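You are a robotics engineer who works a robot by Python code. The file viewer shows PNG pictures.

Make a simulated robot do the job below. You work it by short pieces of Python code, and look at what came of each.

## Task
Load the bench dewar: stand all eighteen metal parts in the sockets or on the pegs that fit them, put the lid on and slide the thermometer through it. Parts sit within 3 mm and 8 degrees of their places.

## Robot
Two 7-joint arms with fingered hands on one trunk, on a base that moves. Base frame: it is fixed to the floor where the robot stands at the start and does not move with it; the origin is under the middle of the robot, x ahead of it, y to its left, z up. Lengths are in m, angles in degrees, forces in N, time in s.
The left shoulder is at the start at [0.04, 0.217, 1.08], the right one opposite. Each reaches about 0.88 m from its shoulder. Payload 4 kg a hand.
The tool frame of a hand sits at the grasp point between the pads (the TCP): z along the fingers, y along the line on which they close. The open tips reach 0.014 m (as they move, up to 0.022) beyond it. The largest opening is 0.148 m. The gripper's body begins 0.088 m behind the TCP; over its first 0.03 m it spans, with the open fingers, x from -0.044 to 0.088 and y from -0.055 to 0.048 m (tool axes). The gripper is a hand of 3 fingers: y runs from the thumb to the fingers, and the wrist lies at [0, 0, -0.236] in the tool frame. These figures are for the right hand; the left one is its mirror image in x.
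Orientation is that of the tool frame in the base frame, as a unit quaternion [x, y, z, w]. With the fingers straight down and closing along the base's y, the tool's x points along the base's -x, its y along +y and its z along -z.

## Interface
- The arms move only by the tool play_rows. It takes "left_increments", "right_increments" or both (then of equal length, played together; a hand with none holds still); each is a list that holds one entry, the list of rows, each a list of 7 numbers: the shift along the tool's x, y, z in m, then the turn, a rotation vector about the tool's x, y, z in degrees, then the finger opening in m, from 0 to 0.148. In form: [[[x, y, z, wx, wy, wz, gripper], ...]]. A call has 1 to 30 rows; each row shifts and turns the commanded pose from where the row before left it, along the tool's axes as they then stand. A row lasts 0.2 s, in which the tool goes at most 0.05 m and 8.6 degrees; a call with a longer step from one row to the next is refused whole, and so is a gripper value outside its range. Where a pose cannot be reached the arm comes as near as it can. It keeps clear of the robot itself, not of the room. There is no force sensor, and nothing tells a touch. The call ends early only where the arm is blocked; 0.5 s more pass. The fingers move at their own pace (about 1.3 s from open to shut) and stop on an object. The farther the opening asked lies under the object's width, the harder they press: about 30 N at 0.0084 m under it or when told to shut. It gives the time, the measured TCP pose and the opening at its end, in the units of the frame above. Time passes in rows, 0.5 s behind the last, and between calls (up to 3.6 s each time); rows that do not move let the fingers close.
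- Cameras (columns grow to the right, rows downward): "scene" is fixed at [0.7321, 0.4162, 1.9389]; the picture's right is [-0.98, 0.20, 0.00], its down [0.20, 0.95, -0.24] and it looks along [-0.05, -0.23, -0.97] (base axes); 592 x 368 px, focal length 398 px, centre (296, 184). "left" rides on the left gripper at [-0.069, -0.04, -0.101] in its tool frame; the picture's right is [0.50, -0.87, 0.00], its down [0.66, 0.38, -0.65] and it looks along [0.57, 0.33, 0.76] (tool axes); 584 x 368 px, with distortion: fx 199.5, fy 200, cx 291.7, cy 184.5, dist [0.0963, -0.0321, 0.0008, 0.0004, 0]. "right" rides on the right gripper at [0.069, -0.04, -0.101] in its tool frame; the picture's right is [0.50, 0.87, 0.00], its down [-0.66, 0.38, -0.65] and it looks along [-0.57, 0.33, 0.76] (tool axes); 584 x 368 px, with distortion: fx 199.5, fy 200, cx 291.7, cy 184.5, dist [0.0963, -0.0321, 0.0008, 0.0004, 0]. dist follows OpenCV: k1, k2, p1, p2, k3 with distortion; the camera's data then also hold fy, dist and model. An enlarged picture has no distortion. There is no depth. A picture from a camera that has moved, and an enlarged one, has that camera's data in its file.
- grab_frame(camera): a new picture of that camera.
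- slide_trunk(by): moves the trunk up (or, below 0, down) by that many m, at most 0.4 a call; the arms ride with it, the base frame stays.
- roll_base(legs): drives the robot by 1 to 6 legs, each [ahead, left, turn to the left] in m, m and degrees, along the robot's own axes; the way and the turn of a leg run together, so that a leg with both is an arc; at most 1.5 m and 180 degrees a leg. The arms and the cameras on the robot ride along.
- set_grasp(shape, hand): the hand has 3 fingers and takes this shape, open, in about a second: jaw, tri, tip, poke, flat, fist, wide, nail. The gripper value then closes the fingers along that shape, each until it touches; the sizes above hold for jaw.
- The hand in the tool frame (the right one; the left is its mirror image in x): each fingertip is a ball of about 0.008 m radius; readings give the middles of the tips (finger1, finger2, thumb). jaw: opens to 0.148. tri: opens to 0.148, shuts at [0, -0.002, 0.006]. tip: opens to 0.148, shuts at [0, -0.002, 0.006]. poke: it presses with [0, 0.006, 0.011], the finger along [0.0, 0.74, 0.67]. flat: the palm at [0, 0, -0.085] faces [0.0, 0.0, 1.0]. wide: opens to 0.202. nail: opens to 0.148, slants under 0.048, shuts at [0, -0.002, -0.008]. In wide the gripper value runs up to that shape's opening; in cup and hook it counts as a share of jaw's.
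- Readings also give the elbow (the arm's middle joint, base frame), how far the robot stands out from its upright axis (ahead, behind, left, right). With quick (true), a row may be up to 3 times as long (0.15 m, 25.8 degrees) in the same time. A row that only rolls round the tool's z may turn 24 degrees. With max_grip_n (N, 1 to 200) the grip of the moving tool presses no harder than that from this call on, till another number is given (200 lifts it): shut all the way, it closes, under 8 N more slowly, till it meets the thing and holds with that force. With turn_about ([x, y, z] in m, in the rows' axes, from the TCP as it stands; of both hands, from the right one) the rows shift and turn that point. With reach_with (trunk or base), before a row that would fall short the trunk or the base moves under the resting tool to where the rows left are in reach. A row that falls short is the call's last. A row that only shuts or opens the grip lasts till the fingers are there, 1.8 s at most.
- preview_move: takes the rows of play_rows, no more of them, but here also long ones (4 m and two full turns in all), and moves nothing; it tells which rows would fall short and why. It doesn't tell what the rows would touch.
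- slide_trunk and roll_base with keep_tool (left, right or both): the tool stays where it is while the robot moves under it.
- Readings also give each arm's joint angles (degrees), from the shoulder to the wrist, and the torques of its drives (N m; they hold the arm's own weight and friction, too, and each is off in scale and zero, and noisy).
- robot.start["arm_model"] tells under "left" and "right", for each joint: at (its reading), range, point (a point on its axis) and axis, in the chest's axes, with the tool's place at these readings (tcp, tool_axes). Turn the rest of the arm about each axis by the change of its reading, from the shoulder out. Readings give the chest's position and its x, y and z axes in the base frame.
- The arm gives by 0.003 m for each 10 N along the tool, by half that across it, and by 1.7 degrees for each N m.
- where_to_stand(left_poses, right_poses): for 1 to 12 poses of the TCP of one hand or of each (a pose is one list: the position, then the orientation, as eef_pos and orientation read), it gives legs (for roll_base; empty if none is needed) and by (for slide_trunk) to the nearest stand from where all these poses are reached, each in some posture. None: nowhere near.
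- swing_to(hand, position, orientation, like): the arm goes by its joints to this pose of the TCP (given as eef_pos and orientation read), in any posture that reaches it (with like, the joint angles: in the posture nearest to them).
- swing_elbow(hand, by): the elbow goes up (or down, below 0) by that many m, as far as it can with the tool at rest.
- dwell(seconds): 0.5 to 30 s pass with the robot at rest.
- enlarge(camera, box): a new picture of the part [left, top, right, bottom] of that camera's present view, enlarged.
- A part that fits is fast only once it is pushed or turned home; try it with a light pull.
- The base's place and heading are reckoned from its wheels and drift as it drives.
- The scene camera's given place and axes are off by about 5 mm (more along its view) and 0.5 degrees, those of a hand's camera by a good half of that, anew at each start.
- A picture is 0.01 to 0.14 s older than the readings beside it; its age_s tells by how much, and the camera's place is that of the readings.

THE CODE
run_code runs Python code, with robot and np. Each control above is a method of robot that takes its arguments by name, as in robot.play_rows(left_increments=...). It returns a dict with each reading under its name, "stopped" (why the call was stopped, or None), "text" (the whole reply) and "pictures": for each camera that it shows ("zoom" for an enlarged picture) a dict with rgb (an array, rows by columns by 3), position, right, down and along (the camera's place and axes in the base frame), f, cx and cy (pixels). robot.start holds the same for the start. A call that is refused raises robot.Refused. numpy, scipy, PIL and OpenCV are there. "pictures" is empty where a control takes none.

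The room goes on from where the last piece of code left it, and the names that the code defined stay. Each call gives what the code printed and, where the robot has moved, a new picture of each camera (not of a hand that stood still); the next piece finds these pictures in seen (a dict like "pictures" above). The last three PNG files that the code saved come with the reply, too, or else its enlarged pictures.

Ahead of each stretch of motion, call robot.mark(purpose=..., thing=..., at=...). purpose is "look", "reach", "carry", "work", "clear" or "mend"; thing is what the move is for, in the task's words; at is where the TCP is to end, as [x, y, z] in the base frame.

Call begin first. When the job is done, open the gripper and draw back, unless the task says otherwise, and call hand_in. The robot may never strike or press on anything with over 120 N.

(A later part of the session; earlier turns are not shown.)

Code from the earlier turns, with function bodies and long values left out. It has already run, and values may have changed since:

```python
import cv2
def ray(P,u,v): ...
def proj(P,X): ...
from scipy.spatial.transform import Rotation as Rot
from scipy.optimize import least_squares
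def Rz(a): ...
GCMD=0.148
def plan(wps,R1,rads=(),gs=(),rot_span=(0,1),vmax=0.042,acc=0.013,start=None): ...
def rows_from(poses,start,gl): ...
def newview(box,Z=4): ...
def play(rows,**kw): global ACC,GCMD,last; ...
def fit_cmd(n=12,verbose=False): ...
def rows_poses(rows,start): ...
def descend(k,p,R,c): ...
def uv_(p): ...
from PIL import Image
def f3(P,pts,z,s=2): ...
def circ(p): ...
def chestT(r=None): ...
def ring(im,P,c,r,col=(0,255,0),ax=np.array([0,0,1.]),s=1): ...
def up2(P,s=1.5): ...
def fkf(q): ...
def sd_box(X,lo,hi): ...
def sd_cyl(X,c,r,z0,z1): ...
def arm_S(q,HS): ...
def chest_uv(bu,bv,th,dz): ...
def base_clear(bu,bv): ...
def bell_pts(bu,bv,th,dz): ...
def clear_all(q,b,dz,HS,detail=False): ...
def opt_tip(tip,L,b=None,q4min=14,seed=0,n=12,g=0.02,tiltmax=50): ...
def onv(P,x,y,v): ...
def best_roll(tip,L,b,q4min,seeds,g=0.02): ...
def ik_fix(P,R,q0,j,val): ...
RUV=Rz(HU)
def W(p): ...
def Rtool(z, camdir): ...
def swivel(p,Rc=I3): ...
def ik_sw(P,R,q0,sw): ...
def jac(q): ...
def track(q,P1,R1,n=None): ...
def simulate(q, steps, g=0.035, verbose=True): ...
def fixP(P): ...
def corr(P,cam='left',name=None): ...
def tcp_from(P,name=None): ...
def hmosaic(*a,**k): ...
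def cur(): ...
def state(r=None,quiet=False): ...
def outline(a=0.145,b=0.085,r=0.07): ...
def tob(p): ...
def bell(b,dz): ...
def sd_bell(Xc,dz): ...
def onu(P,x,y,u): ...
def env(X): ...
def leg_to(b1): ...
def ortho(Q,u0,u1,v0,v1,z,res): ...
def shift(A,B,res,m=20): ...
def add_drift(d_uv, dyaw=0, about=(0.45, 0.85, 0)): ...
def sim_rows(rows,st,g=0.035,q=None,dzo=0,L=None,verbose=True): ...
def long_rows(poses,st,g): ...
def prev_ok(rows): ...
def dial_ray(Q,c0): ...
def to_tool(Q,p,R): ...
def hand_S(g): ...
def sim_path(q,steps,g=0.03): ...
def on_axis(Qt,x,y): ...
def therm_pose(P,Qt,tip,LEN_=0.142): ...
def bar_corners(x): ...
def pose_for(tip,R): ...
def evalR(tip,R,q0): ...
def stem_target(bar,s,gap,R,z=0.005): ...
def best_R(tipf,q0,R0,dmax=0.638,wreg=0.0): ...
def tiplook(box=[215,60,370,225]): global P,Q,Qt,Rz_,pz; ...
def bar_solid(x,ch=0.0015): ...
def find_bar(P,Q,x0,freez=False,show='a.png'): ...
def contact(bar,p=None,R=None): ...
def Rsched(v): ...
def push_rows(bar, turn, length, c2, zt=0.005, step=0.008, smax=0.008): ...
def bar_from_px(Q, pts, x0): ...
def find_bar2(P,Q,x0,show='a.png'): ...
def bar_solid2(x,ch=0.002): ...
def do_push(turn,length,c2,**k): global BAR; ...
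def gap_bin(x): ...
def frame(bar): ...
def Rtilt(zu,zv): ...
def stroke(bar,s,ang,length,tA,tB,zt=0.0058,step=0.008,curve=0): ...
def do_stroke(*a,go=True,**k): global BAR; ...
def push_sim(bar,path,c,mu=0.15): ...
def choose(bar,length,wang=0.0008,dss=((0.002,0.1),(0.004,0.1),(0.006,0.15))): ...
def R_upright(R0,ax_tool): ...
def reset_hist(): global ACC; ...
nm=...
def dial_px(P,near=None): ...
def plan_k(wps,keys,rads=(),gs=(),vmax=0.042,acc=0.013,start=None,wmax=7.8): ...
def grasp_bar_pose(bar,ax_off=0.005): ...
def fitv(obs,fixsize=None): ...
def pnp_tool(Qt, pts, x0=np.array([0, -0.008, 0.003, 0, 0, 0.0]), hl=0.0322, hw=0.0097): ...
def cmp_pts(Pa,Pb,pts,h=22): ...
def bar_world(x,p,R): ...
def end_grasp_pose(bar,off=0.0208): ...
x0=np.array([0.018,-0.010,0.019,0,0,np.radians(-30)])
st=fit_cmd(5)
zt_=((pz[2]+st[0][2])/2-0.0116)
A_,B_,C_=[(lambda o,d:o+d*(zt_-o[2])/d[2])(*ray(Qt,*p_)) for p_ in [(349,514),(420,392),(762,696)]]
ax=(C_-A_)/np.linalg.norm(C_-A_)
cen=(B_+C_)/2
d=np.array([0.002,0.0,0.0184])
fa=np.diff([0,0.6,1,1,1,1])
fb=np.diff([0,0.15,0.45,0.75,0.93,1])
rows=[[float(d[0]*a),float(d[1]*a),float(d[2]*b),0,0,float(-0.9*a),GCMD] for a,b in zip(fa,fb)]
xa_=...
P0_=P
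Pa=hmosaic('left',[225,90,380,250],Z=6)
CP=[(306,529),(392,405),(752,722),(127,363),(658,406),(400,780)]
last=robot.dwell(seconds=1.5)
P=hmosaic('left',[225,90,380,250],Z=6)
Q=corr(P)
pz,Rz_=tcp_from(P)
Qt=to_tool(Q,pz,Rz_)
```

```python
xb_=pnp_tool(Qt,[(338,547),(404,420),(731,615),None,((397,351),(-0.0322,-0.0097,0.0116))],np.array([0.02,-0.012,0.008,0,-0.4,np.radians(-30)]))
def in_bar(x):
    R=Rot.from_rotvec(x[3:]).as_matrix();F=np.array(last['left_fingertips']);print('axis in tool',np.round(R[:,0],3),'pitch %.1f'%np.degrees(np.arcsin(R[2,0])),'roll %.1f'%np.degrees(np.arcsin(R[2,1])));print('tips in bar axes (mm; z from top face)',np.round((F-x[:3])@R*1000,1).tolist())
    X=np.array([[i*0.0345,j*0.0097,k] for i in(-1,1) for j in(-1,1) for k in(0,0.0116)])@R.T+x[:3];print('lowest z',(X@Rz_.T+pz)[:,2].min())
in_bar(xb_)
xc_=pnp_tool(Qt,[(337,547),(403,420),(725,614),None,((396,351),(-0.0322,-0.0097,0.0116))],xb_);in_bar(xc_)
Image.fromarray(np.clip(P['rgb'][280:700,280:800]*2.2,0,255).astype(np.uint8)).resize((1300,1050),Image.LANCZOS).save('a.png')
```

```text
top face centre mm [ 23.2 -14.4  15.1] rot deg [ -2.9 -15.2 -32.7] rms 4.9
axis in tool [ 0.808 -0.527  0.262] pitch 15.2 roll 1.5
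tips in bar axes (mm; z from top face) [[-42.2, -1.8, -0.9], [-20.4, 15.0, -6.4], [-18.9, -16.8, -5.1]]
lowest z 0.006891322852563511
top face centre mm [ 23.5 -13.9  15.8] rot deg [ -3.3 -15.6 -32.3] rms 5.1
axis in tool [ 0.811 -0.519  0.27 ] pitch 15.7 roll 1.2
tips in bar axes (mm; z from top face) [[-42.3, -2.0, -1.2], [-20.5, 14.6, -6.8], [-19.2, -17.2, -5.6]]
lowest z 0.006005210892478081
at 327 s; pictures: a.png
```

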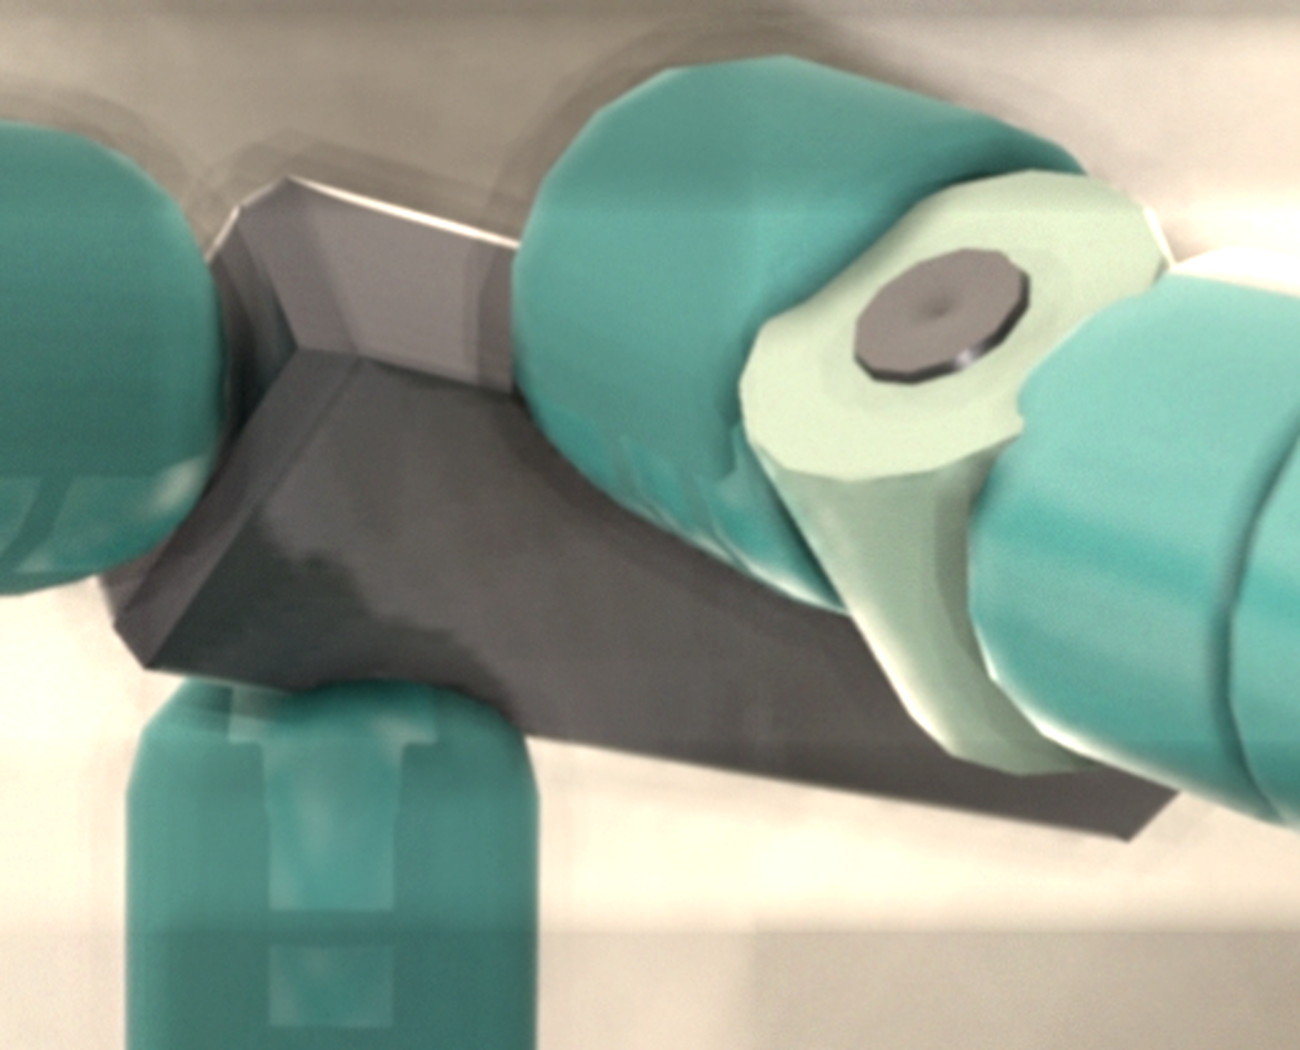

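```python
xb_=pnp_tool(Qt,[(338.5,547),(424,423),(731,616),None,((396,351),(-0.0322,-0.0097,0.0116)),((398,419),(-0.0342,-0.0077,0.002)),((375,363),(-0.0342,-0.0077,0.0096))],np.array([0.02,-0.012,0.008,0,-0.4,np.radians(-30)]));in_bar(xb_)
im=np.array(Image.fromarray(np.clip(P['rgb'][280:700,280:800]*2.2,0,255).astype(np.uint8)).resize((1300,1050),Image.LANCZOS))
R_=Rot.from_rotvec(xb_[3:]).as_matrix();X=np.array([[i*l,j*(0.0097-d),0.0058+k*(0.0058-d)] for i in(-1,1) for j in(-1,1) for k in(-1,1) for l,d in((0.0342,0.002),(0.0322,0))])@R_.T+xb_[:3]
for x,y in proj(Qt,X): cv2.circle(im,(int((x-280+0.5)*2.5),int((y-280+0.5)*2.5)),3,(255,0,0),-1)
for x,y in proj(Qt,np.array(last['left_fingertips'])): cv2.circle(im,(int((x-280+0.5)*2.5),int((y-280+0.5)*2.5)),5,(255,255,0),-1)
Image.fromarray(im).save('a.png')
```

```text
top face centre mm [ 19.5 -16.4   9.6] rot deg [ -3.8 -18.5 -30.1] rms 2.5
axis in tool [ 0.816 -0.482  0.319] pitch 18.6 roll 1.2
tips in bar axes (mm; z from top face) [[-38.4, 3.7, 5.9], [-16.3, 19.5, -0.9], [-16.0, -12.3, 0.6]]
lowest z 0.010631762400133499
at 327 s; pictures: a.png
```

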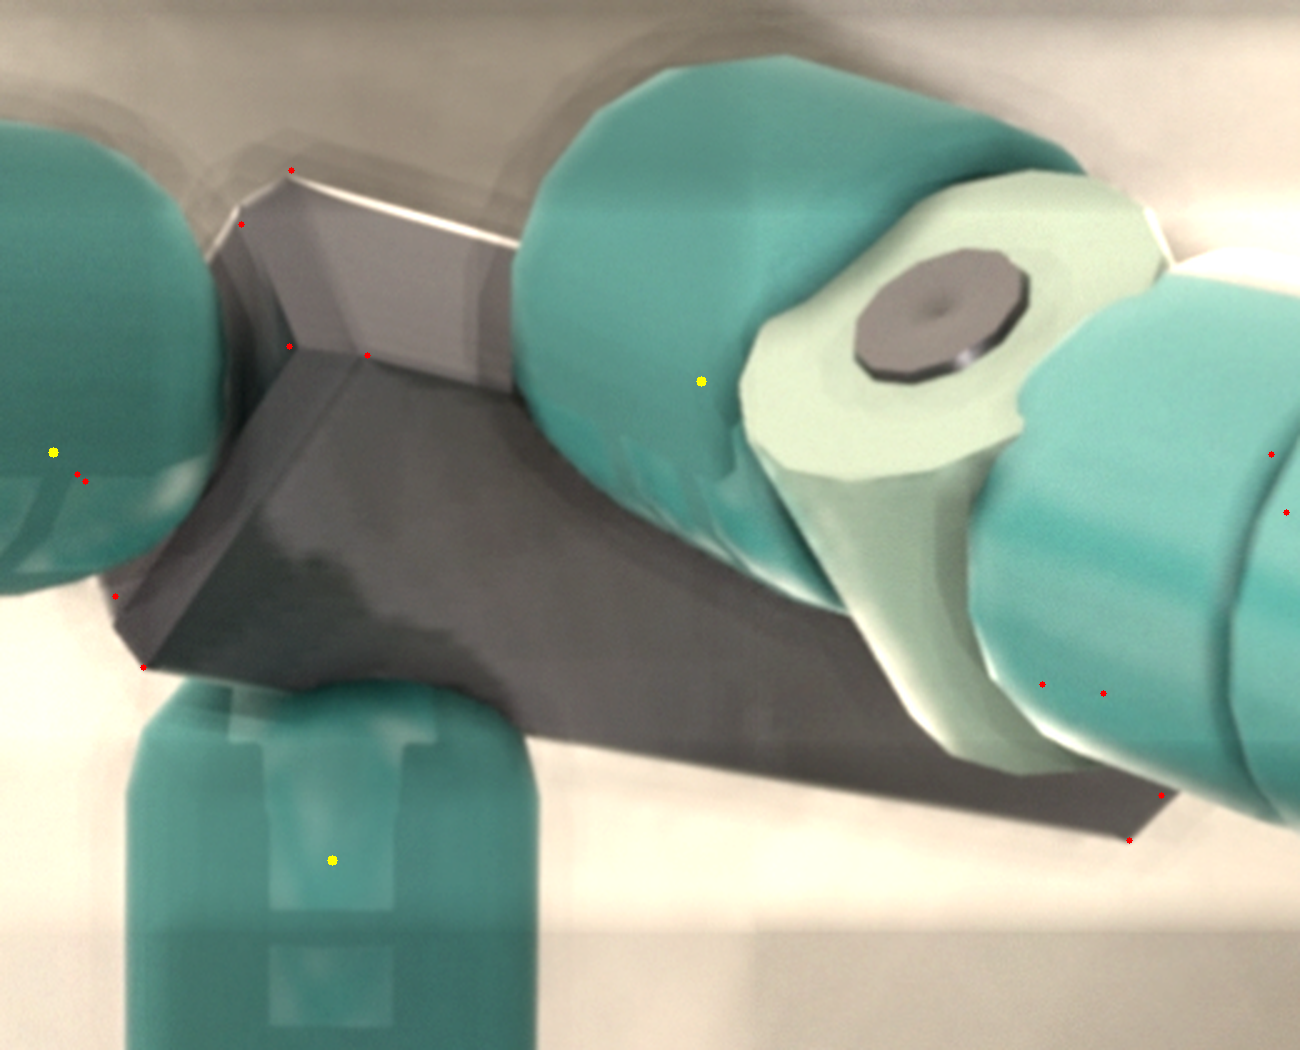

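```python
M4=np.array([(-0.0322,0.0097,0),(-0.0322,-0.0097,0),(0.0322,0.0097,0),(-0.0322,-0.0097,0.0116)])
Image.fromarray(np.clip(P0_['rgb'][300:760,270:800]*2.2,0,255).astype(np.uint8)).resize((1325,1150),Image.LANCZOS).save('a.png')
uv0=np.array([(306,529),(392,405),(752,722),(392,347)],float);uv1=np.array([(338.5,547),(424,423),(731,616),(396,351)])
Ra_=Rot.from_rotvec(xa_[3:]).as_matrix();X0=M4@Ra_.T+xa_[:3];off=uv0-proj(Qt,X0);piv=Ra_@np.array([-0.016,0,0.002])+xa_[:3]
for sw_ in (0.0003,0.001,0.01):
    def f(y):
        X=(X0-piv)@Rot.from_rotvec(Ra_@y[3:]).as_matrix().T+piv+Ra_@y[:3]
        return np.r_[(proj(Qt,X)+off-uv1).ravel(),y[1]/sw_]
    s=least_squares(f,[0,0,0,0,-0.3,0],x_scale=[.001]*3+[.02]*3);print(sw_,'shift l,w,z mm',np.round(s.x[:3]*1000,1),'rot',np.round(np.degrees(s.x[3:]),1),np.round(s.fun,1))
```

```text
0.0003 shift l,w,z mm [ 2.5 -0.3  4.3] rot [  0.1 -18.2  -0.6] [-0.2 -1.8  1.2  0.1  0.1  0.1 -1.4  1.8 -1.1]
0.001 shift l,w,z mm [ 2.3 -0.7  3.7] rot [  0.2 -18.4  -0.4] [-0.6 -1.3  1.6  0.1  0.4  0.1 -1.4  1.1 -0.7]
0.01 shift l,w,z mm [ 2.2 -0.8  3.6] rot [  0.2 -18.5  -0.4] [-0.8 -1.2  1.7  0.1  0.4  0.1 -1.4  1.  -0.1]
at 327 s; pictures: a.png
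```

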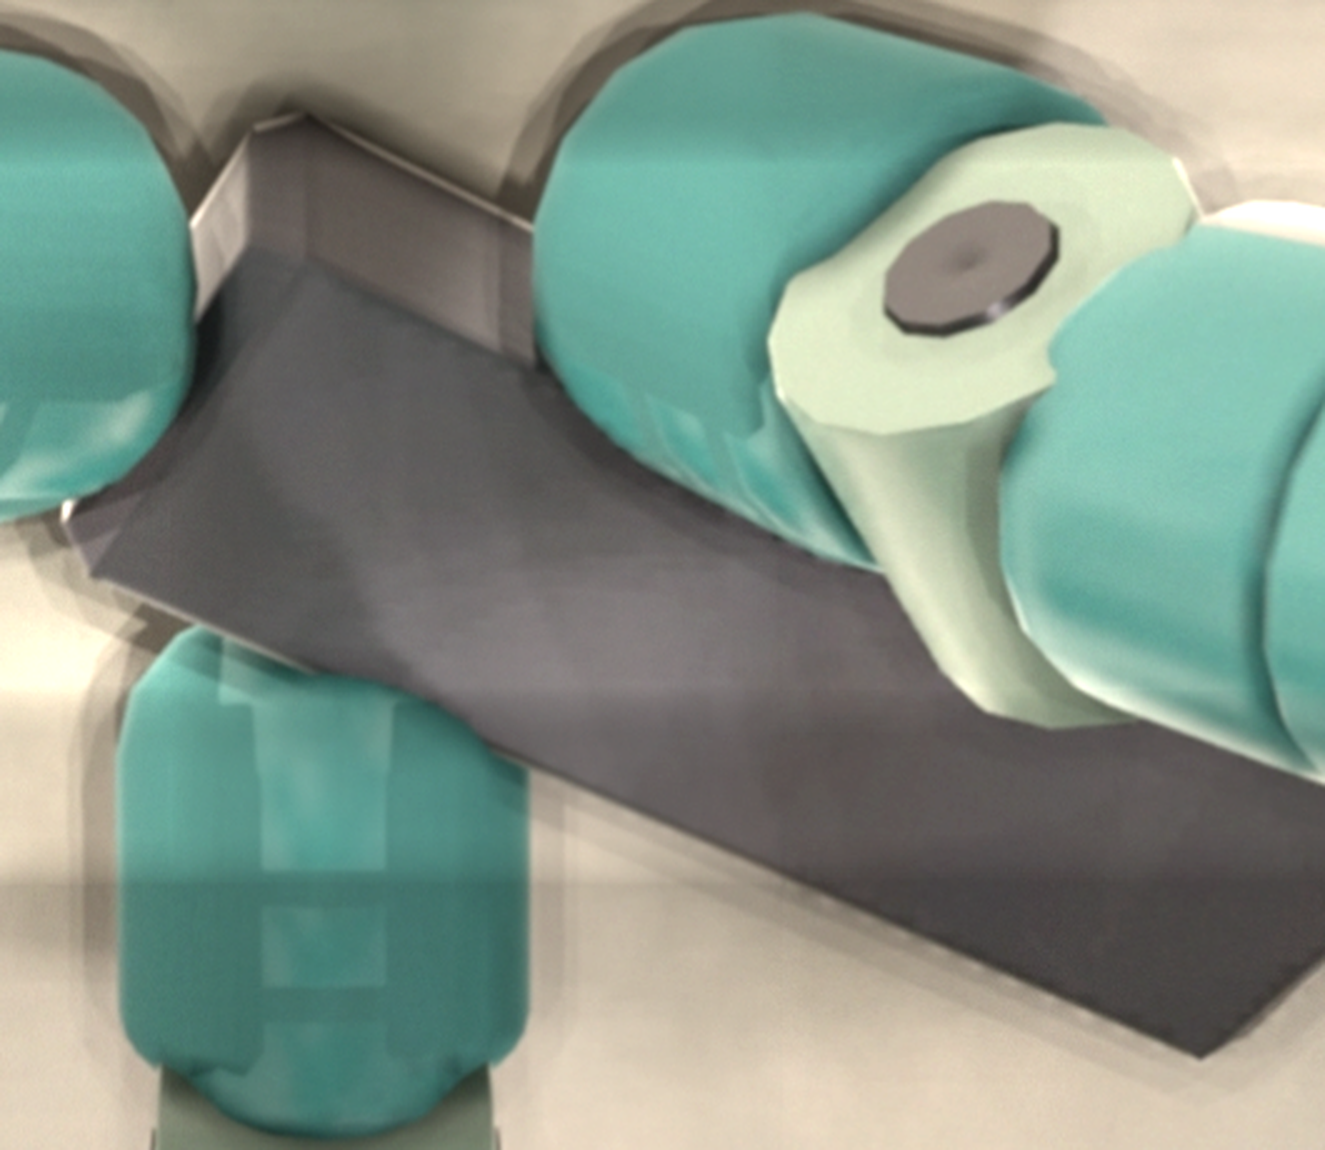

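```python
st=fit_cmd(3);p=st[0];T=np.r_[(p+W((-0.007,-0.012,0)))[:2],0.018];d=T-p
poses=[(p+np.r_[d[:2]*a,d[2]*b],st[1]) for a,b in [(0.3,0.1),(0.75,0.33),(1,0.62),(1,0.87),(1,1)]]
rows=rows_from(poses,st,[GCMD]*5)+[[0,0,0,0,0,0,0.046]];sim_rows(rows,st,0.046)
robot.mark(purpose='mend',thing='set the bar down to grip it more safely',at=[float(a) for a in T])
play(rows);print(last['left_fingertips'])
P=hmosaic('left',[225,90,380,250],Z=6);Q=corr(P);pz,Rz_=tcp_from(P);Qt=to_tool(Q,pz,Rz_)
Image.fromarray(np.clip(P['rgb']*1.7,0,255).astype(np.uint8)).save('a.png')
```

```text
sim q [   9.   35.  -81.   38. -112.   18.  -38.] sw 42 elbow [0.368 0.987 0.524] err 0.0000 {'bin': (0.059, 9, 2), 'top': (0.046, 1, 0), 'rail': (0.068, 1, 0), 'leg': (0.065, 8, 4), 'shelf': (0.073, 4, 2)}
t 329.7 cam [0.8935 0.6038 0.0163] eef [0.893  0.6029 0.0171] yaw -2.2 tilt [0.08 0.07] g 0.0462 q [9.4, 35.8, -80.9, 39.6, -114.6, 17.7, -34.9] stop None
[[-0.0262, 0.0146, 0.0059], [0.0259, 0.0146, 0.0063], [-0.0002, -0.0306, 0.0051]]
at 330 s; pictures: scene, left, a.png
```

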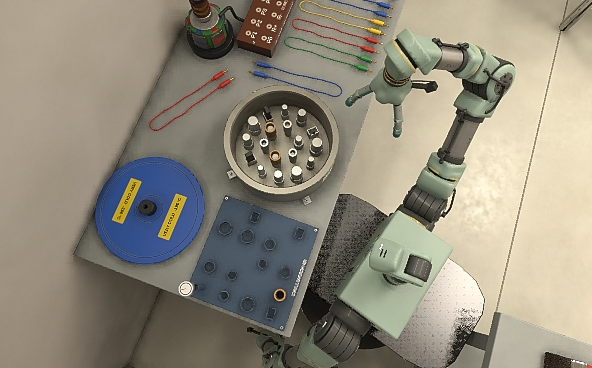

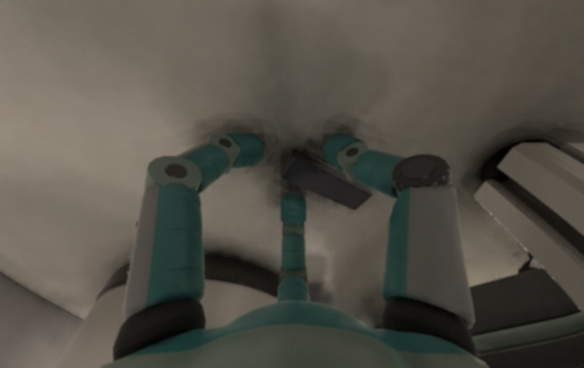

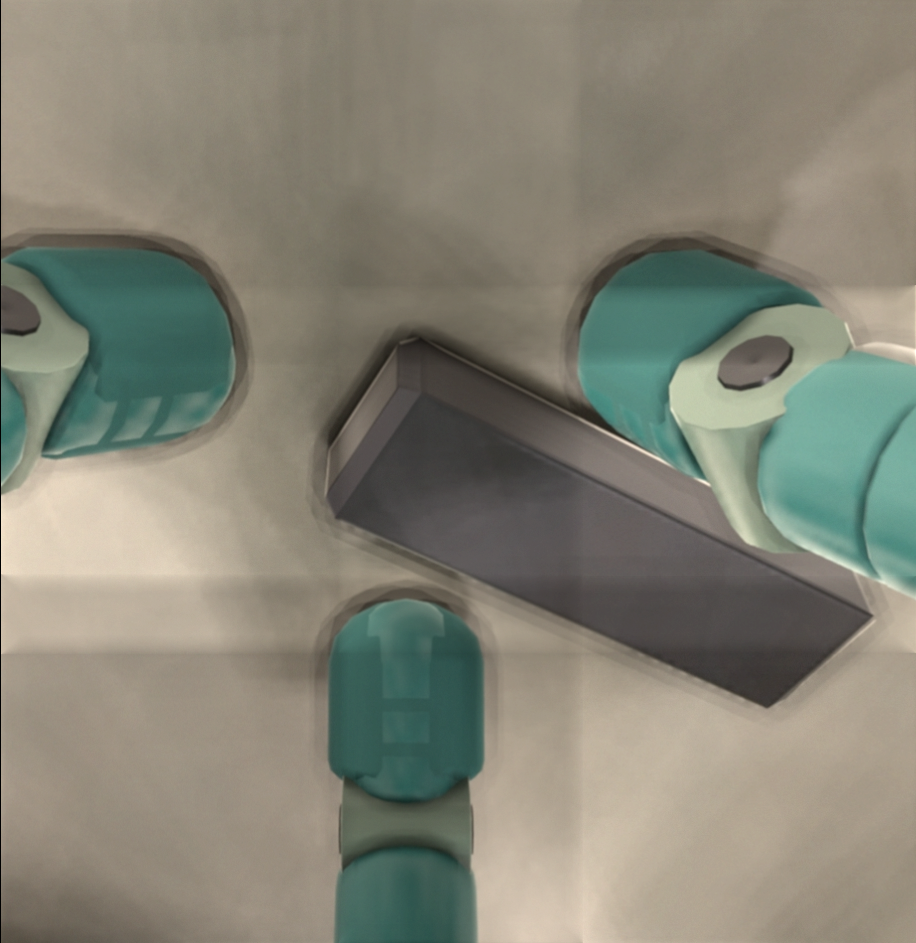

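```python
x=pnp_tool(Qt,[(335,517),(421,393),(767,708),(873,616),((419,338),(-0.0322,-0.0097,0.0116))],np.array([0.02,-0.012,0.005,0,0,np.radians(-30)]))
tgt=np.r_[(0.0342-0.0015)*np.array([0.866,-0.5])+0.0014*np.array([-0.5,-0.866]),0.002];dyaw=np.degrees(x[5])+30
d=x[:3]-Rz(dyaw)@tgt;print(d,dyaw)
fa=np.diff([0,0.3,0.75,1,1]);fb=np.diff([0,0,0.2,0.7,1])
rows=[[float(d[0]*a),float(d[1]*a),float(d[2]*b),0,0,float(dyaw*a),GCMD] for a,b in zip(fa,fb)];sim_rows(rows,fit_cmd(3),0.046)
if prev_ok(rows):
    robot.mark(purpose='mend',thing='pinch the bar at its end',at=[float(a) for a in pz+Rz_@d])
    play(rows);print(last['left_fingertips'])
    play([[0,0,0,0,0,0,0.019]],max_grip_n=10);print(last['left_fingertips'],last['left_joint torques'])
    P=hmosaic('left',[235,90,390,250],Z=6);Q=corr(P);pz,Rz_=tcp_from(P);Qt=to_tool(Q,pz,Rz_)
    Image.fromarray(np.clip(P['rgb']*1.7,0,255).astype(np.uint8)).save('a.png')
```

```text
top face centre mm [ 21.7 -16.1   5.8] rot deg [  0.    0.4 -30.2] rms 0.4
[-0.0058  0.0016  0.0038] -0.24443135244982983
sim q [   9.   33.  -79.   33. -101.   18.  -51.] sw 44 elbow [0.367 0.974 0.517] err 0.0000 {'bin': (0.059, 9, 0), 'top': (0.048, 0, 0), 'rail': (0.068, 1, 0), 'leg': (0.058, 8, 3), 'shelf': (0.074, 4, 0)}
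t 331.1 cam [0.8977 0.6061 0.0153] eef [0.8973 0.6042 0.0141] yaw -2.1 tilt [0.   0.05] g 0.0472 q [9.7, 34.7, -80.3, 36.1, -106.4, 17.8, -44.0] stop None
[[-0.0251, 0.0156, 0.0046], [0.0281, 0.0145, 0.0047], [0.0001, -0.0308, 0.0061]]
t 333.8 cam [0.8991 0.6055 0.0135] eef [0.8988 0.6037 0.0136] yaw -2.0 tilt [ 0.14 -0.02] g 0.0235 q [9.6, 34.4, -79.9, 35.6, -105.6, 17.5, -44.9] stop None
[[-0.0076, 0.0045, 0.0019], [0.015, 0.0098, 0.004], [-0.0009, -0.0179, 0.004]] [3.74, 9.73, 0.62, -0.43, -0.11, -0.08, -0.06]
at 334 s; pictures: scene, left, a.png
```

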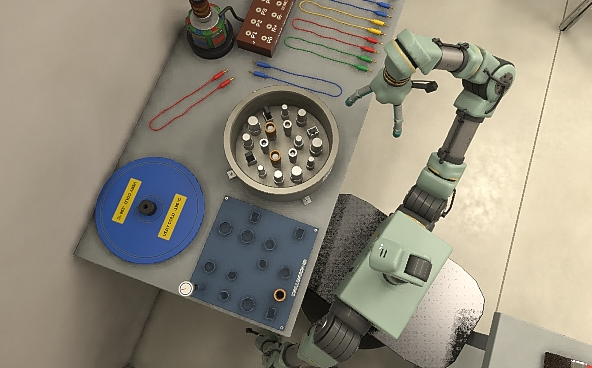

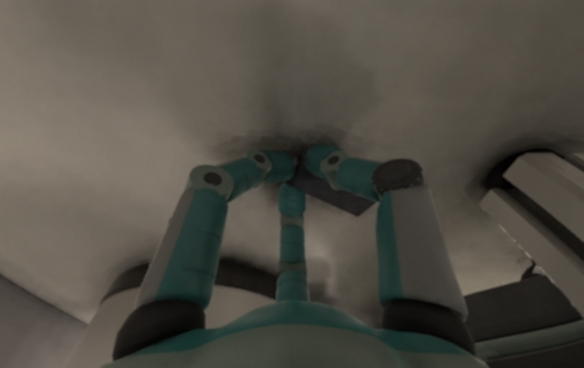

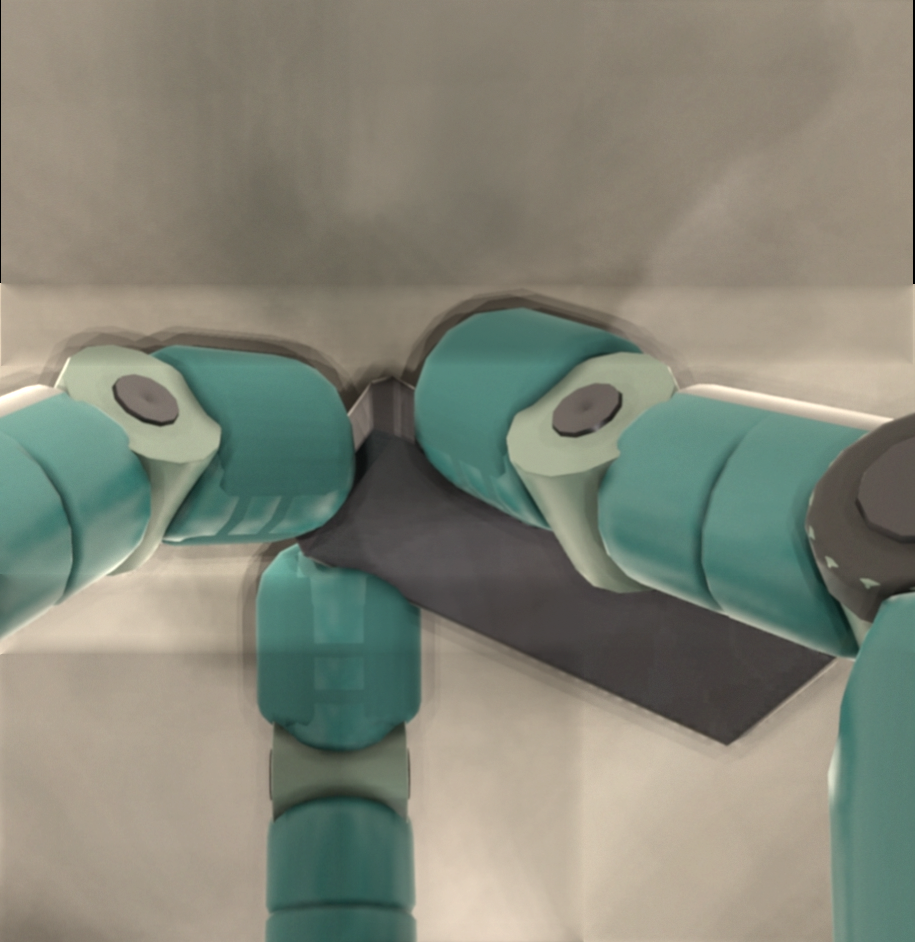

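```python
xa_=pnp_tool(Qt,[(307,556),(391,435),(728,744),None,((391,377),(-0.0322,-0.0097,0.0116))],np.array([0.028,-0.017,0.002,0,0,np.radians(-30)]));in_bar(xa_)
robot.mark(purpose='mend',thing='lift the fallen bar',at=[float(a) for a in np.array(last['left_eef_pos'])+[0,0,0.03]])
P0_=P
play([[0,0,-d,0,0,0,GCMD] for d in (0.002,0.004,0.006,0.007,0.006,0.003)]);print(last['left_fingertips'],last['left_joint torques'])
P=hmosaic('left',[235,90,390,250],Z=6);Q=corr(P);pz,Rz_=tcp_from(P);Qt=to_tool(Q,pz,Rz_)
Image.fromarray(np.clip(P['rgb'][280:780,230:830]*2.2,0,255).astype(np.uint8)).resize((1200,1000),Image.LANCZOS).save('a.png')
```

```text
top face centre mm [ 27.4 -16.6   4.1] rot deg [ -0.2   1.1 -30. ] rms 1.1
axis in tool [ 0.866 -0.501 -0.018] pitch -1.0 roll -0.5
tips in bar axes (mm; z from top face) [[-40.8, 0.8, -2.9], [-23.9, 16.7, -0.4], [-23.8, -15.3, -0.7]]
lowest z -0.0028686822706162317
t 335.5 cam [0.8978 0.6046 0.0426] eef [0.8965 0.6034 0.0419] yaw -1.9 tilt [0.19 0.03] g 0.0235 q [8.6, 42.1, -79.0, 52.0, -132.0, 22.5, -19.6] stop None
[[-0.0051, 0.0018, 0.0005], [0.0171, 0.0078, 0.0051], [-0.0009, -0.0179, 0.004]] [4.04, 11.98, 1.67, 0.3, -0.14, 0.04, -0.06]
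at 335 s; pictures: scene, left, a.png
```

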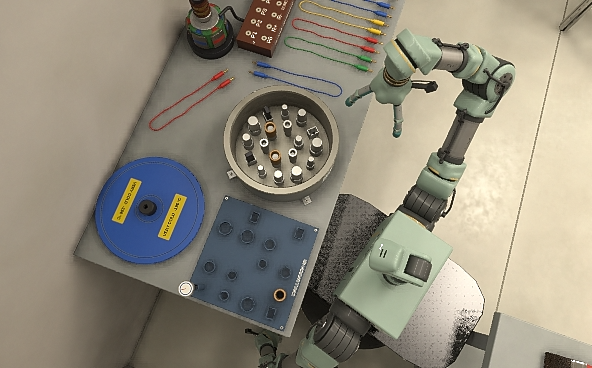

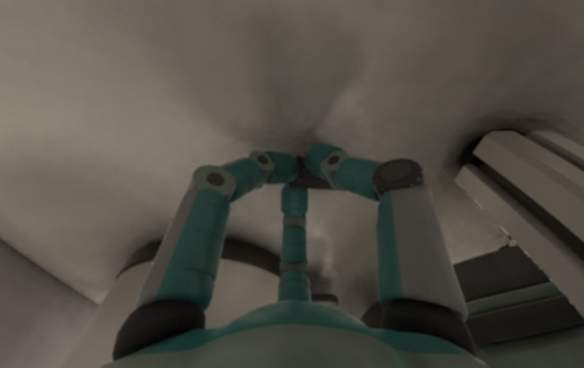

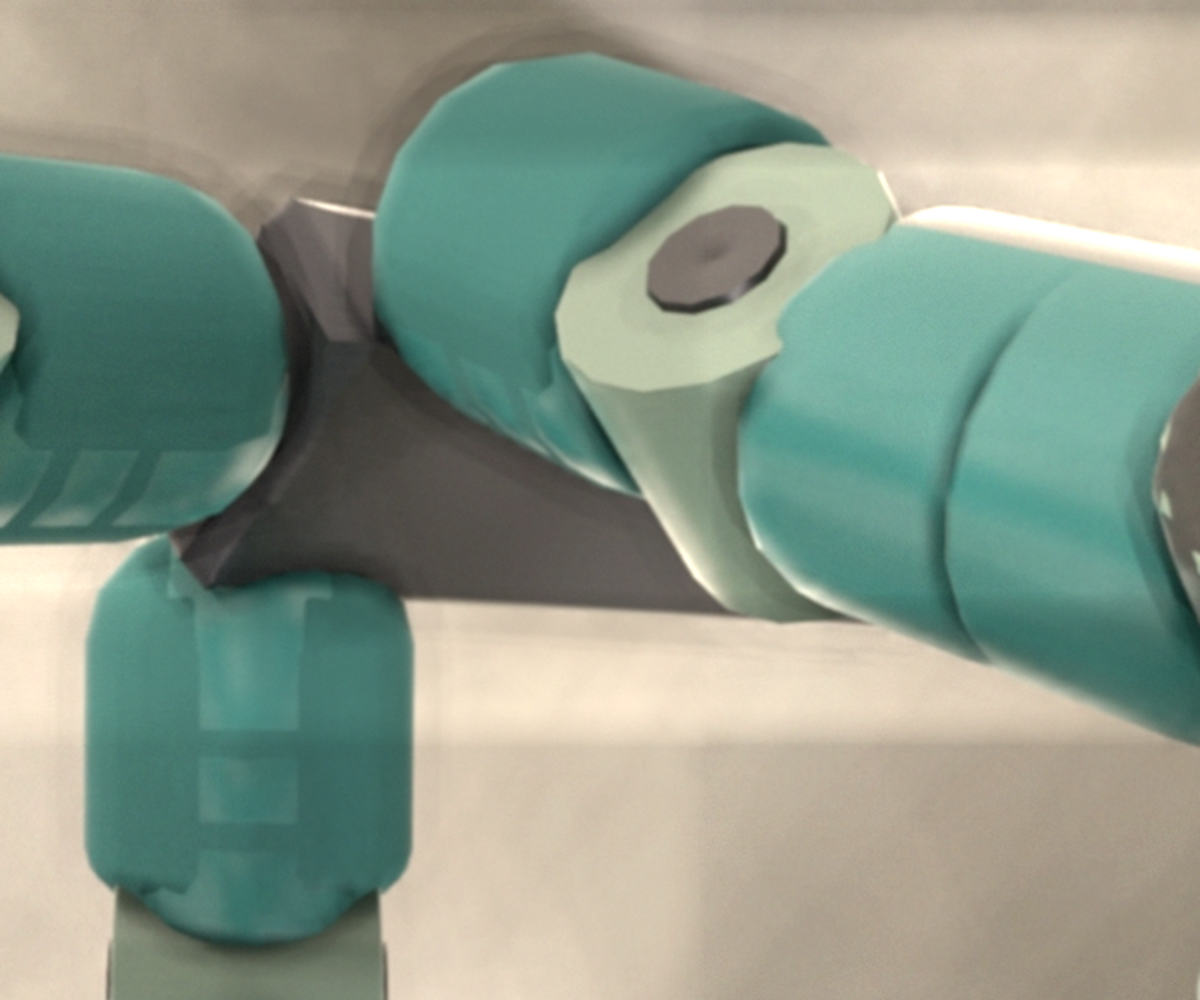

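```python
def rel_fit(xa,uv0,uv1,lpiv=-0.0238,edge=None,y0=None):
    Ra_=Rot.from_rotvec(xa[3:]).as_matrix();X0=M4@Ra_.T+xa[:3];off=np.array(uv0)-proj(Qt,X0);piv=Ra_@np.array([lpiv,0,0.0015])+xa[:3];ok=[i for i in range(4) if uv1[i] is not None]
    def f(y):
        X=(X0-piv)@Rot.from_rotvec(Ra_@y[3:]).as_matrix().T+piv+Ra_@y[:3];px=proj(Qt,X)+off;r=[(px[i]-uv1[i]) for i in ok]
        if edge is not None:
            t=(px[2]-px[0])/np.linalg.norm(px[2]-px[0]);e=np.array(edge)-px[0];r.append([t[0]*e[1]-t[1]*e[0]])
        return np.r_[np.concatenate(r),y[1]/0.0005,y[3]/0.04,y[5]/0.03]
    s=least_squares(f,[0,0,0,0,-0.4,0] if y0 is None else y0,x_scale=[.001]*3+[.02]*3);y=s.x;print('shift l,w,z mm',np.round(y[:3]*1000,1),'rot',np.round(np.degrees(y[3:]),1),np.round(s.fun,1))
    Rn=Rot.from_rotvec(Ra_@y[3:]).as_matrix();xn=np.r_[Rn@(xa[:3]-piv)+piv+Ra_@y[:3],Rot.from_matrix(Rn@Ra_).as_rotvec()];in_bar(xn);return xn
xa_[:3]+=(np.array(Qt['position'])-xa_[:3])/np.linalg.norm(np.array(Qt['position'])-xa_[:3])*0.002
xa_=np.r_[xa_[:3],0,0,np.radians(-30)];UV0=[(307,556),(391,435),(728,744),(391,377)]
xn=rel_fit(xa_,UV0,[(336.5,573.5),(420,451),None,(379,379.5)],edge=(665,591.5))
```

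```text
shift l,w,z mm [ 2.1 -0.3  2.6] rot [ -0.9 -26.3  -0.7] [-0.  -0.5  0.2  0.1 -0.3  0.5 -0.1 -0.6 -0.4 -0.4]
axis in tool [ 0.772 -0.456  0.443] pitch 26.3 roll -0.7
tips in bar axes (mm; z from top face) [[-39.7, 0.8, 2.3], [-23.2, 17.3, -0.5], [-25.9, -14.0, -0.8]]
lowest z 0.0006078852760085032
at 335 s; pictures: none, as the robot has not moved
```

```python
st=fit_cmd(3);dzz=st[0][2]-0.0165
rows=[[0,0,float(dzz*f),0,0,0,GCMD] for f in np.diff([0,0.12,0.38,0.68,0.9,1])]+[[0,0,0,0,0,0,0.048]]
robot.mark(purpose='mend',thing='set the bar down to grip it more safely',at=[float(a) for a in st[0]-[0,0,dzz]])
play(rows);print(last['left_fingertips'])
P=hmosaic('left',[235,90,390,250],Z=6);Q=corr(P);pz,Rz_=tcp_from(P);Qt=to_tool(Q,pz,Rz_)
Image.fromarray(np.clip(P['rgb']*1.7,0,255).astype(np.uint8)).save('a.png')
```

```text
t 337.8 cam [0.8977 0.6049 0.0174] eef [0.8974 0.6039 0.0158] yaw -1.9 tilt [ 0.15 -0.08] g 0.0484 q [11.1, 35.4, -85.5, 37.5, -106.3, 15.9, -38.6] stop None
[[-0.0277, 0.0158, 0.0064], [0.0264, 0.0158, 0.0058], [-0.0002, -0.0316, 0.0049]]
at 338 s; pictures: scene, left, a.png
```

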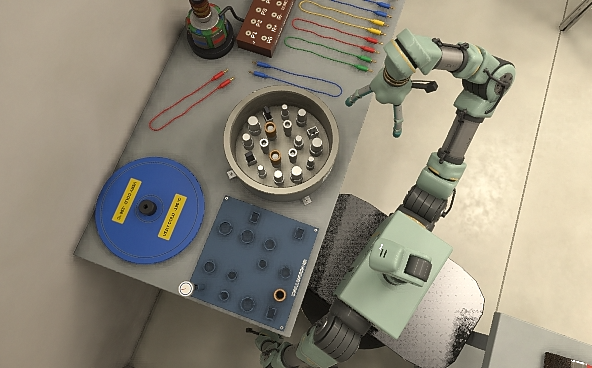

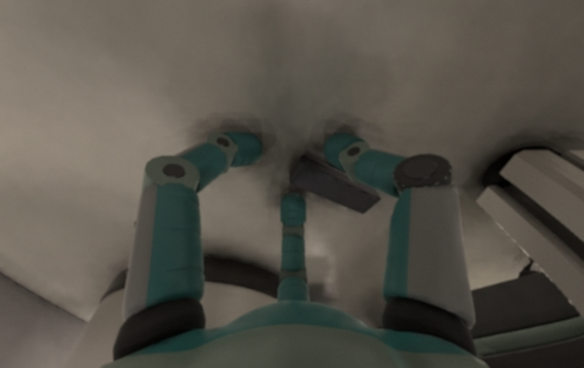

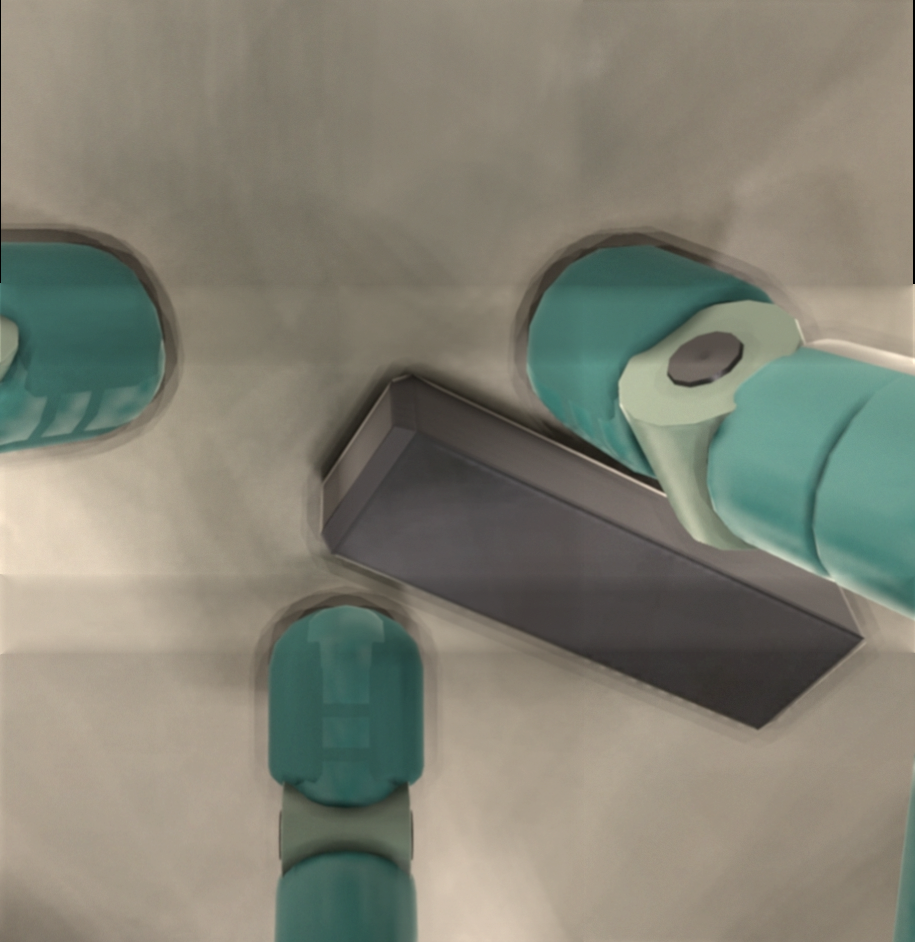

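```python
import inspect
x=pnp_tool(Qt,[(331,554),(415,431),(759,729),(864,639),((411,373),(-0.0322,-0.0097,0.0116))],x0=np.array([0.028,-0.017,0.005,0,0,np.radians(-30)]))
print(pz,np.round(Rz_,3))
BAR,zz=bar_world(x,pz,Rz_);print(BAR,np.degrees(BAR[2]),zz)
in_bar(x)
print(cur(),GCMD)
```

```text
top face centre mm [ 27.8 -19.9   4.4] rot deg [  0.    0.2 -31.6] rms 0.8
[0.8977 0.6049 0.0174] [[-0.999  0.033  0.003]
 [ 0.033  0.999 -0.001]
 [-0.003 -0.001 -1.   ]]
[0.43   0.9562 1.0733 0.    ] 61.496492762966255 0.01290313358938866
axis in tool [ 0.852 -0.524 -0.004] pitch -0.2 roll -0.0
tips in bar axes (mm; z from top face) [[-66.0, 1.3, 1.7], [-19.9, 29.7, 1.3], [-17.7, -24.7, 0.4]]
lowest z 0.0012106097951227433
(array([0.8974, 0.6039, 0.0158]), array([[-0.9995,  0.032 ,  0.004 ],
       [ 0.032 ,  0.9995, -0.0021],
       [-0.004 , -0.0019, -1.    ]]), 0.0484) 0.048
at 338 s; pictures: none, as the robot has not moved
```

```python
from PIL import Image
for c in ('scene','left','right'):
    r=robot.grab_frame(camera=c);Image.fromarray(r['pictures'][c]['rgb']).resize((1168,736)).save(f'now_{c}.png')
```

```text
at 338 s; pictures: now_scene.png, now_left.png, now_right.png
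```

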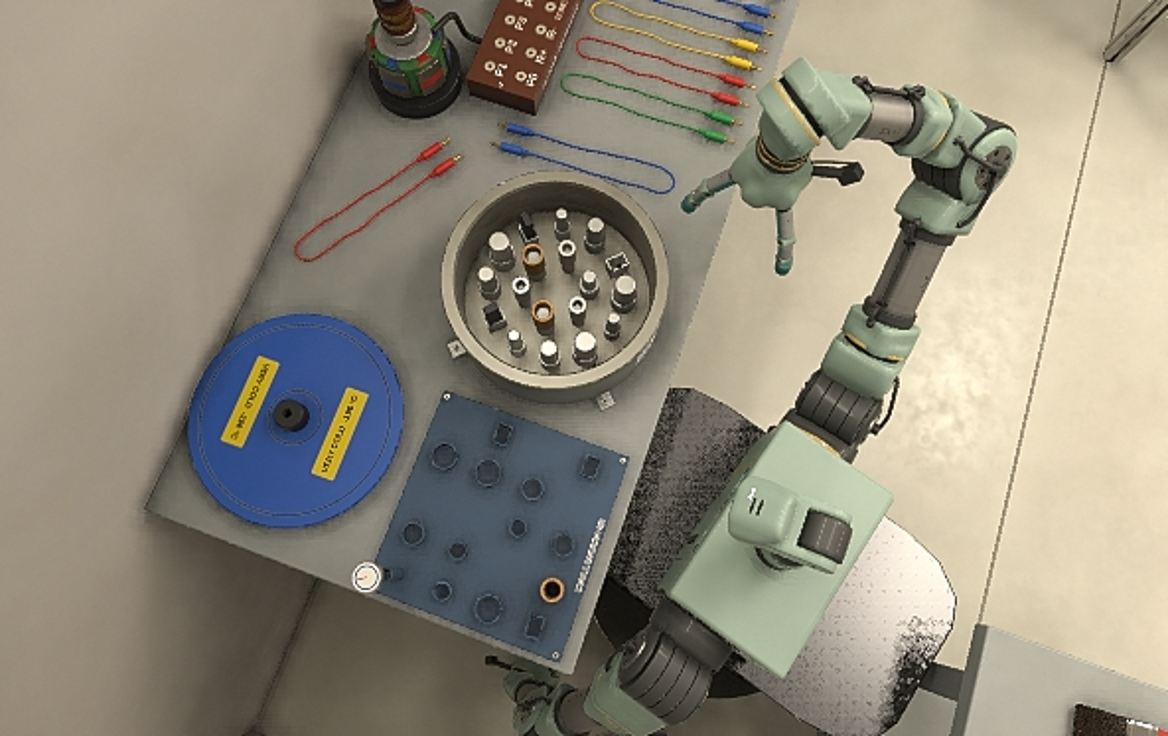

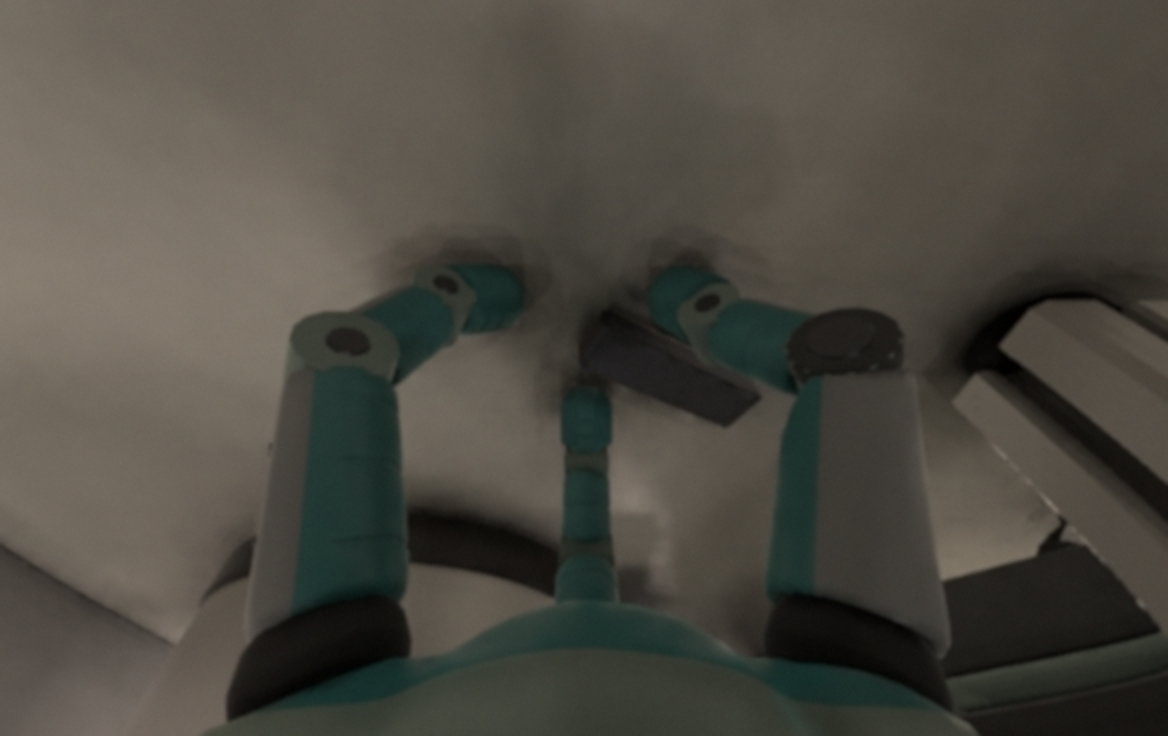

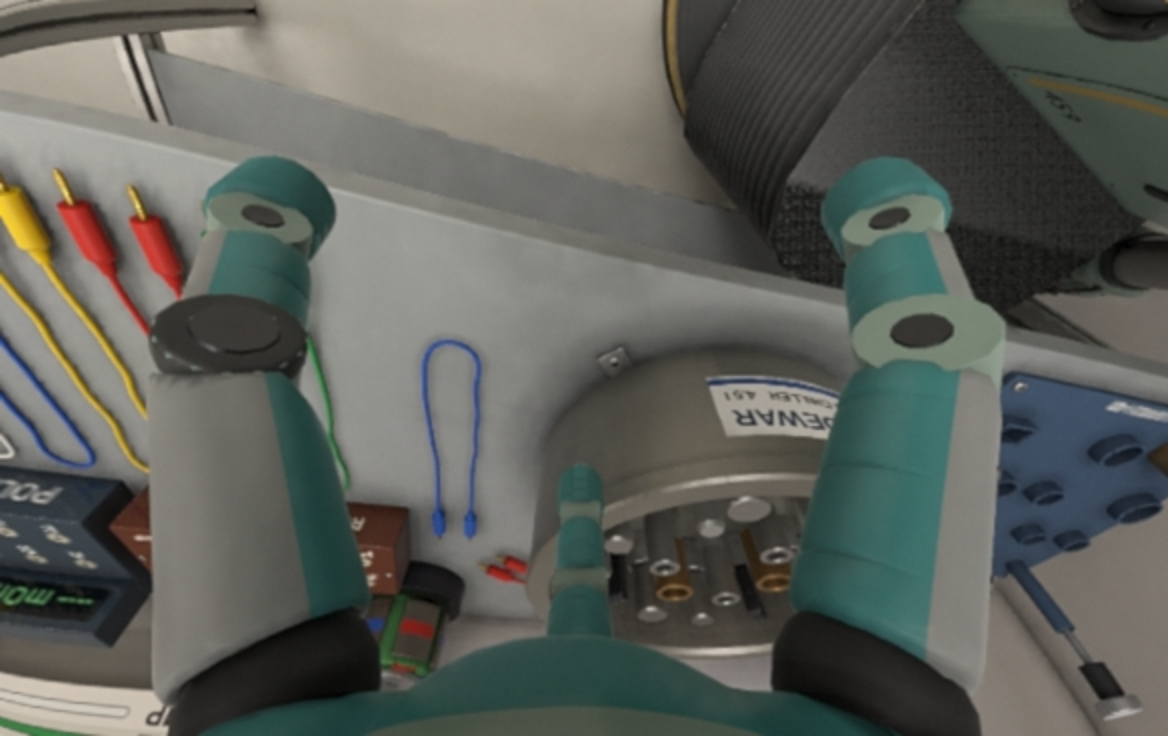

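```python
st=fit_cmd(8);print(st[0],uv_(st[0]))
pg,Rg=grasp_bar_pose(BAR,0.0075);pg[2]=0.0155
print(pg)
PG=W(pg);RG_=RUV@Rg
p0=st[0]
rows,tr=plan([[p0[0],p0[1],0.037],[PG[0],PG[1],0.037],PG],RG_,rads=[(0.008,0.008),(0.008,0.008)],rot_span=(0.22,0.75),start=st,gs=[(0.4,0.044)],vmax=0.02,acc=0.008)
print(len(rows));print(np.round(tr,4))
sim_rows(rows,st,0.048)
# tips vs bar
e1,e2=frame(BAR);mn=1
for p,R,g in rows_poses(rows,st):
    for a in (-90,30,150):
        for gg in (0.044,0.048):
            t=uv_(p+R@np.r_[(gg/2+0.008)*np.array([np.cos(np.radians(a)),np.sin(np.radians(a))]),0.006]);d=t[:2]-BAR[:2]
            v=np.maximum([abs(d@e1)-0.0345,abs(d@e2)-0.0097,t[2]-0.0116],0);mn=min(mn,np.linalg.norm(v)-0.008)
print('tip clearance',mn,prev_ok(rows))
```

```text
[0.8979 0.6048 0.0164] [0.4445 0.9872 0.0164]
[0.4283 0.9656 0.0155]
8
[[0.8979 0.6048 0.0225]
 [0.8969 0.6044 0.0337]
 [0.8905 0.6019 0.037 ]
 [0.8843 0.5995 0.037 ]
 [0.8779 0.5969 0.0367]
 [0.8729 0.595  0.0291]
 [0.8729 0.595  0.0197]
 [0.8729 0.595  0.0155]]
sim q [   6.   35.  -72.   42. -128.   22.    1.] sw 51 elbow [0.352 0.989 0.519] err 0.0000 {'bin': (0.046, 9, 5), 'top': (0.046, 1, 1), 'rail': (0.066, 1, 0), 'leg': (0.051, 4, 5), 'shelf': (0.06, 4, 5)}
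tip clearance 0.0033109593296804657 True
at 338 s; pictures: scene
```

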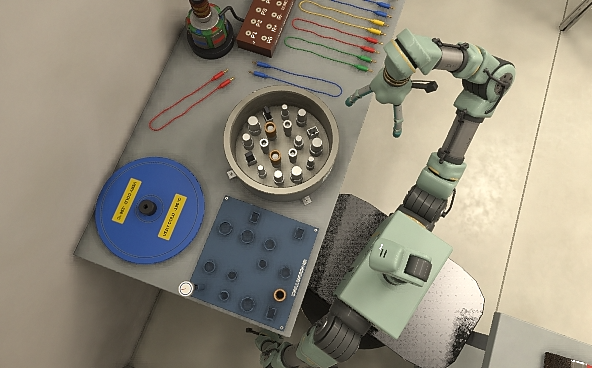

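```python
robot.mark(purpose='mend',thing='fallen bar: grip it across its width',at=[float(v) for v in PG])
play(rows)
def look(box=(220,110,400,260),Z=6,name='b.png',gain=None):
    global P,Q,Qt,pz,Rz_,nm
    nm,P=newview(list(box),Z=Z);pz,Rz_=tcp_from(P);Q=corr(P);Qt=to_tool(Q,pz,Rz_)
    a=P['rgb'].astype(float);lo,hi=np.percentile(a,0.5),np.percentile(a,99.5);Image.fromarray(np.clip((a-lo)/(hi-lo)*255,0,255).astype(np.uint8)).save(name)
look();print(P['rgb'].shape)
M=np.array([(-0.0322,0.0097,0),(-0.0322,-0.0097,0),(0.0322,0.0097,0),(0.0322,-0.0097,0)])+[0.0075,-0.006,0.003]
print(proj(Qt,M))
state();print(last['left_fingertips'])
```

```text
t 339.9 cam [0.8746 0.5959 0.0157] eef [0.8733 0.5944 0.0153] yaw 29.7 tilt [-0.22  0.3 ] g 0.0427 q [5.3, 35.0, -70.4, 43.6, -130.9, 23.2, 2.4] stop None
(885, 1059, 3)
[[279.8849 245.0518]
 [447.4399 157.189 ]
 [559.9399 613.3719]
 [699.1009 562.2298]]
base [  0.1652   0.6247 -16.5011] chest [0.1639 0.6275 0.8315] travel [-0.001, 0.504] q [   5.3   35.   -70.4   43.6 -130.9   23.2    2.4] sw 52 stop None
  tcp [0.4291 0.9655 0.0153] elbow [0.352 0.995 0.517] {'bin': (0.048, 9), 'top': (0.048, 0), 'rail': (0.075, 1), 'leg': (0.049, 4), 'shelf': (0.059, 4)} {'pedal': 0.027, 'leg': 0.034, 't2': 0.038}
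[[-0.0263, 0.0151, 0.0063], [0.025, 0.0148, 0.0058], [-0.0001, -0.0295, 0.0061]]
at 340 s; pictures: scene, left, b.png
```

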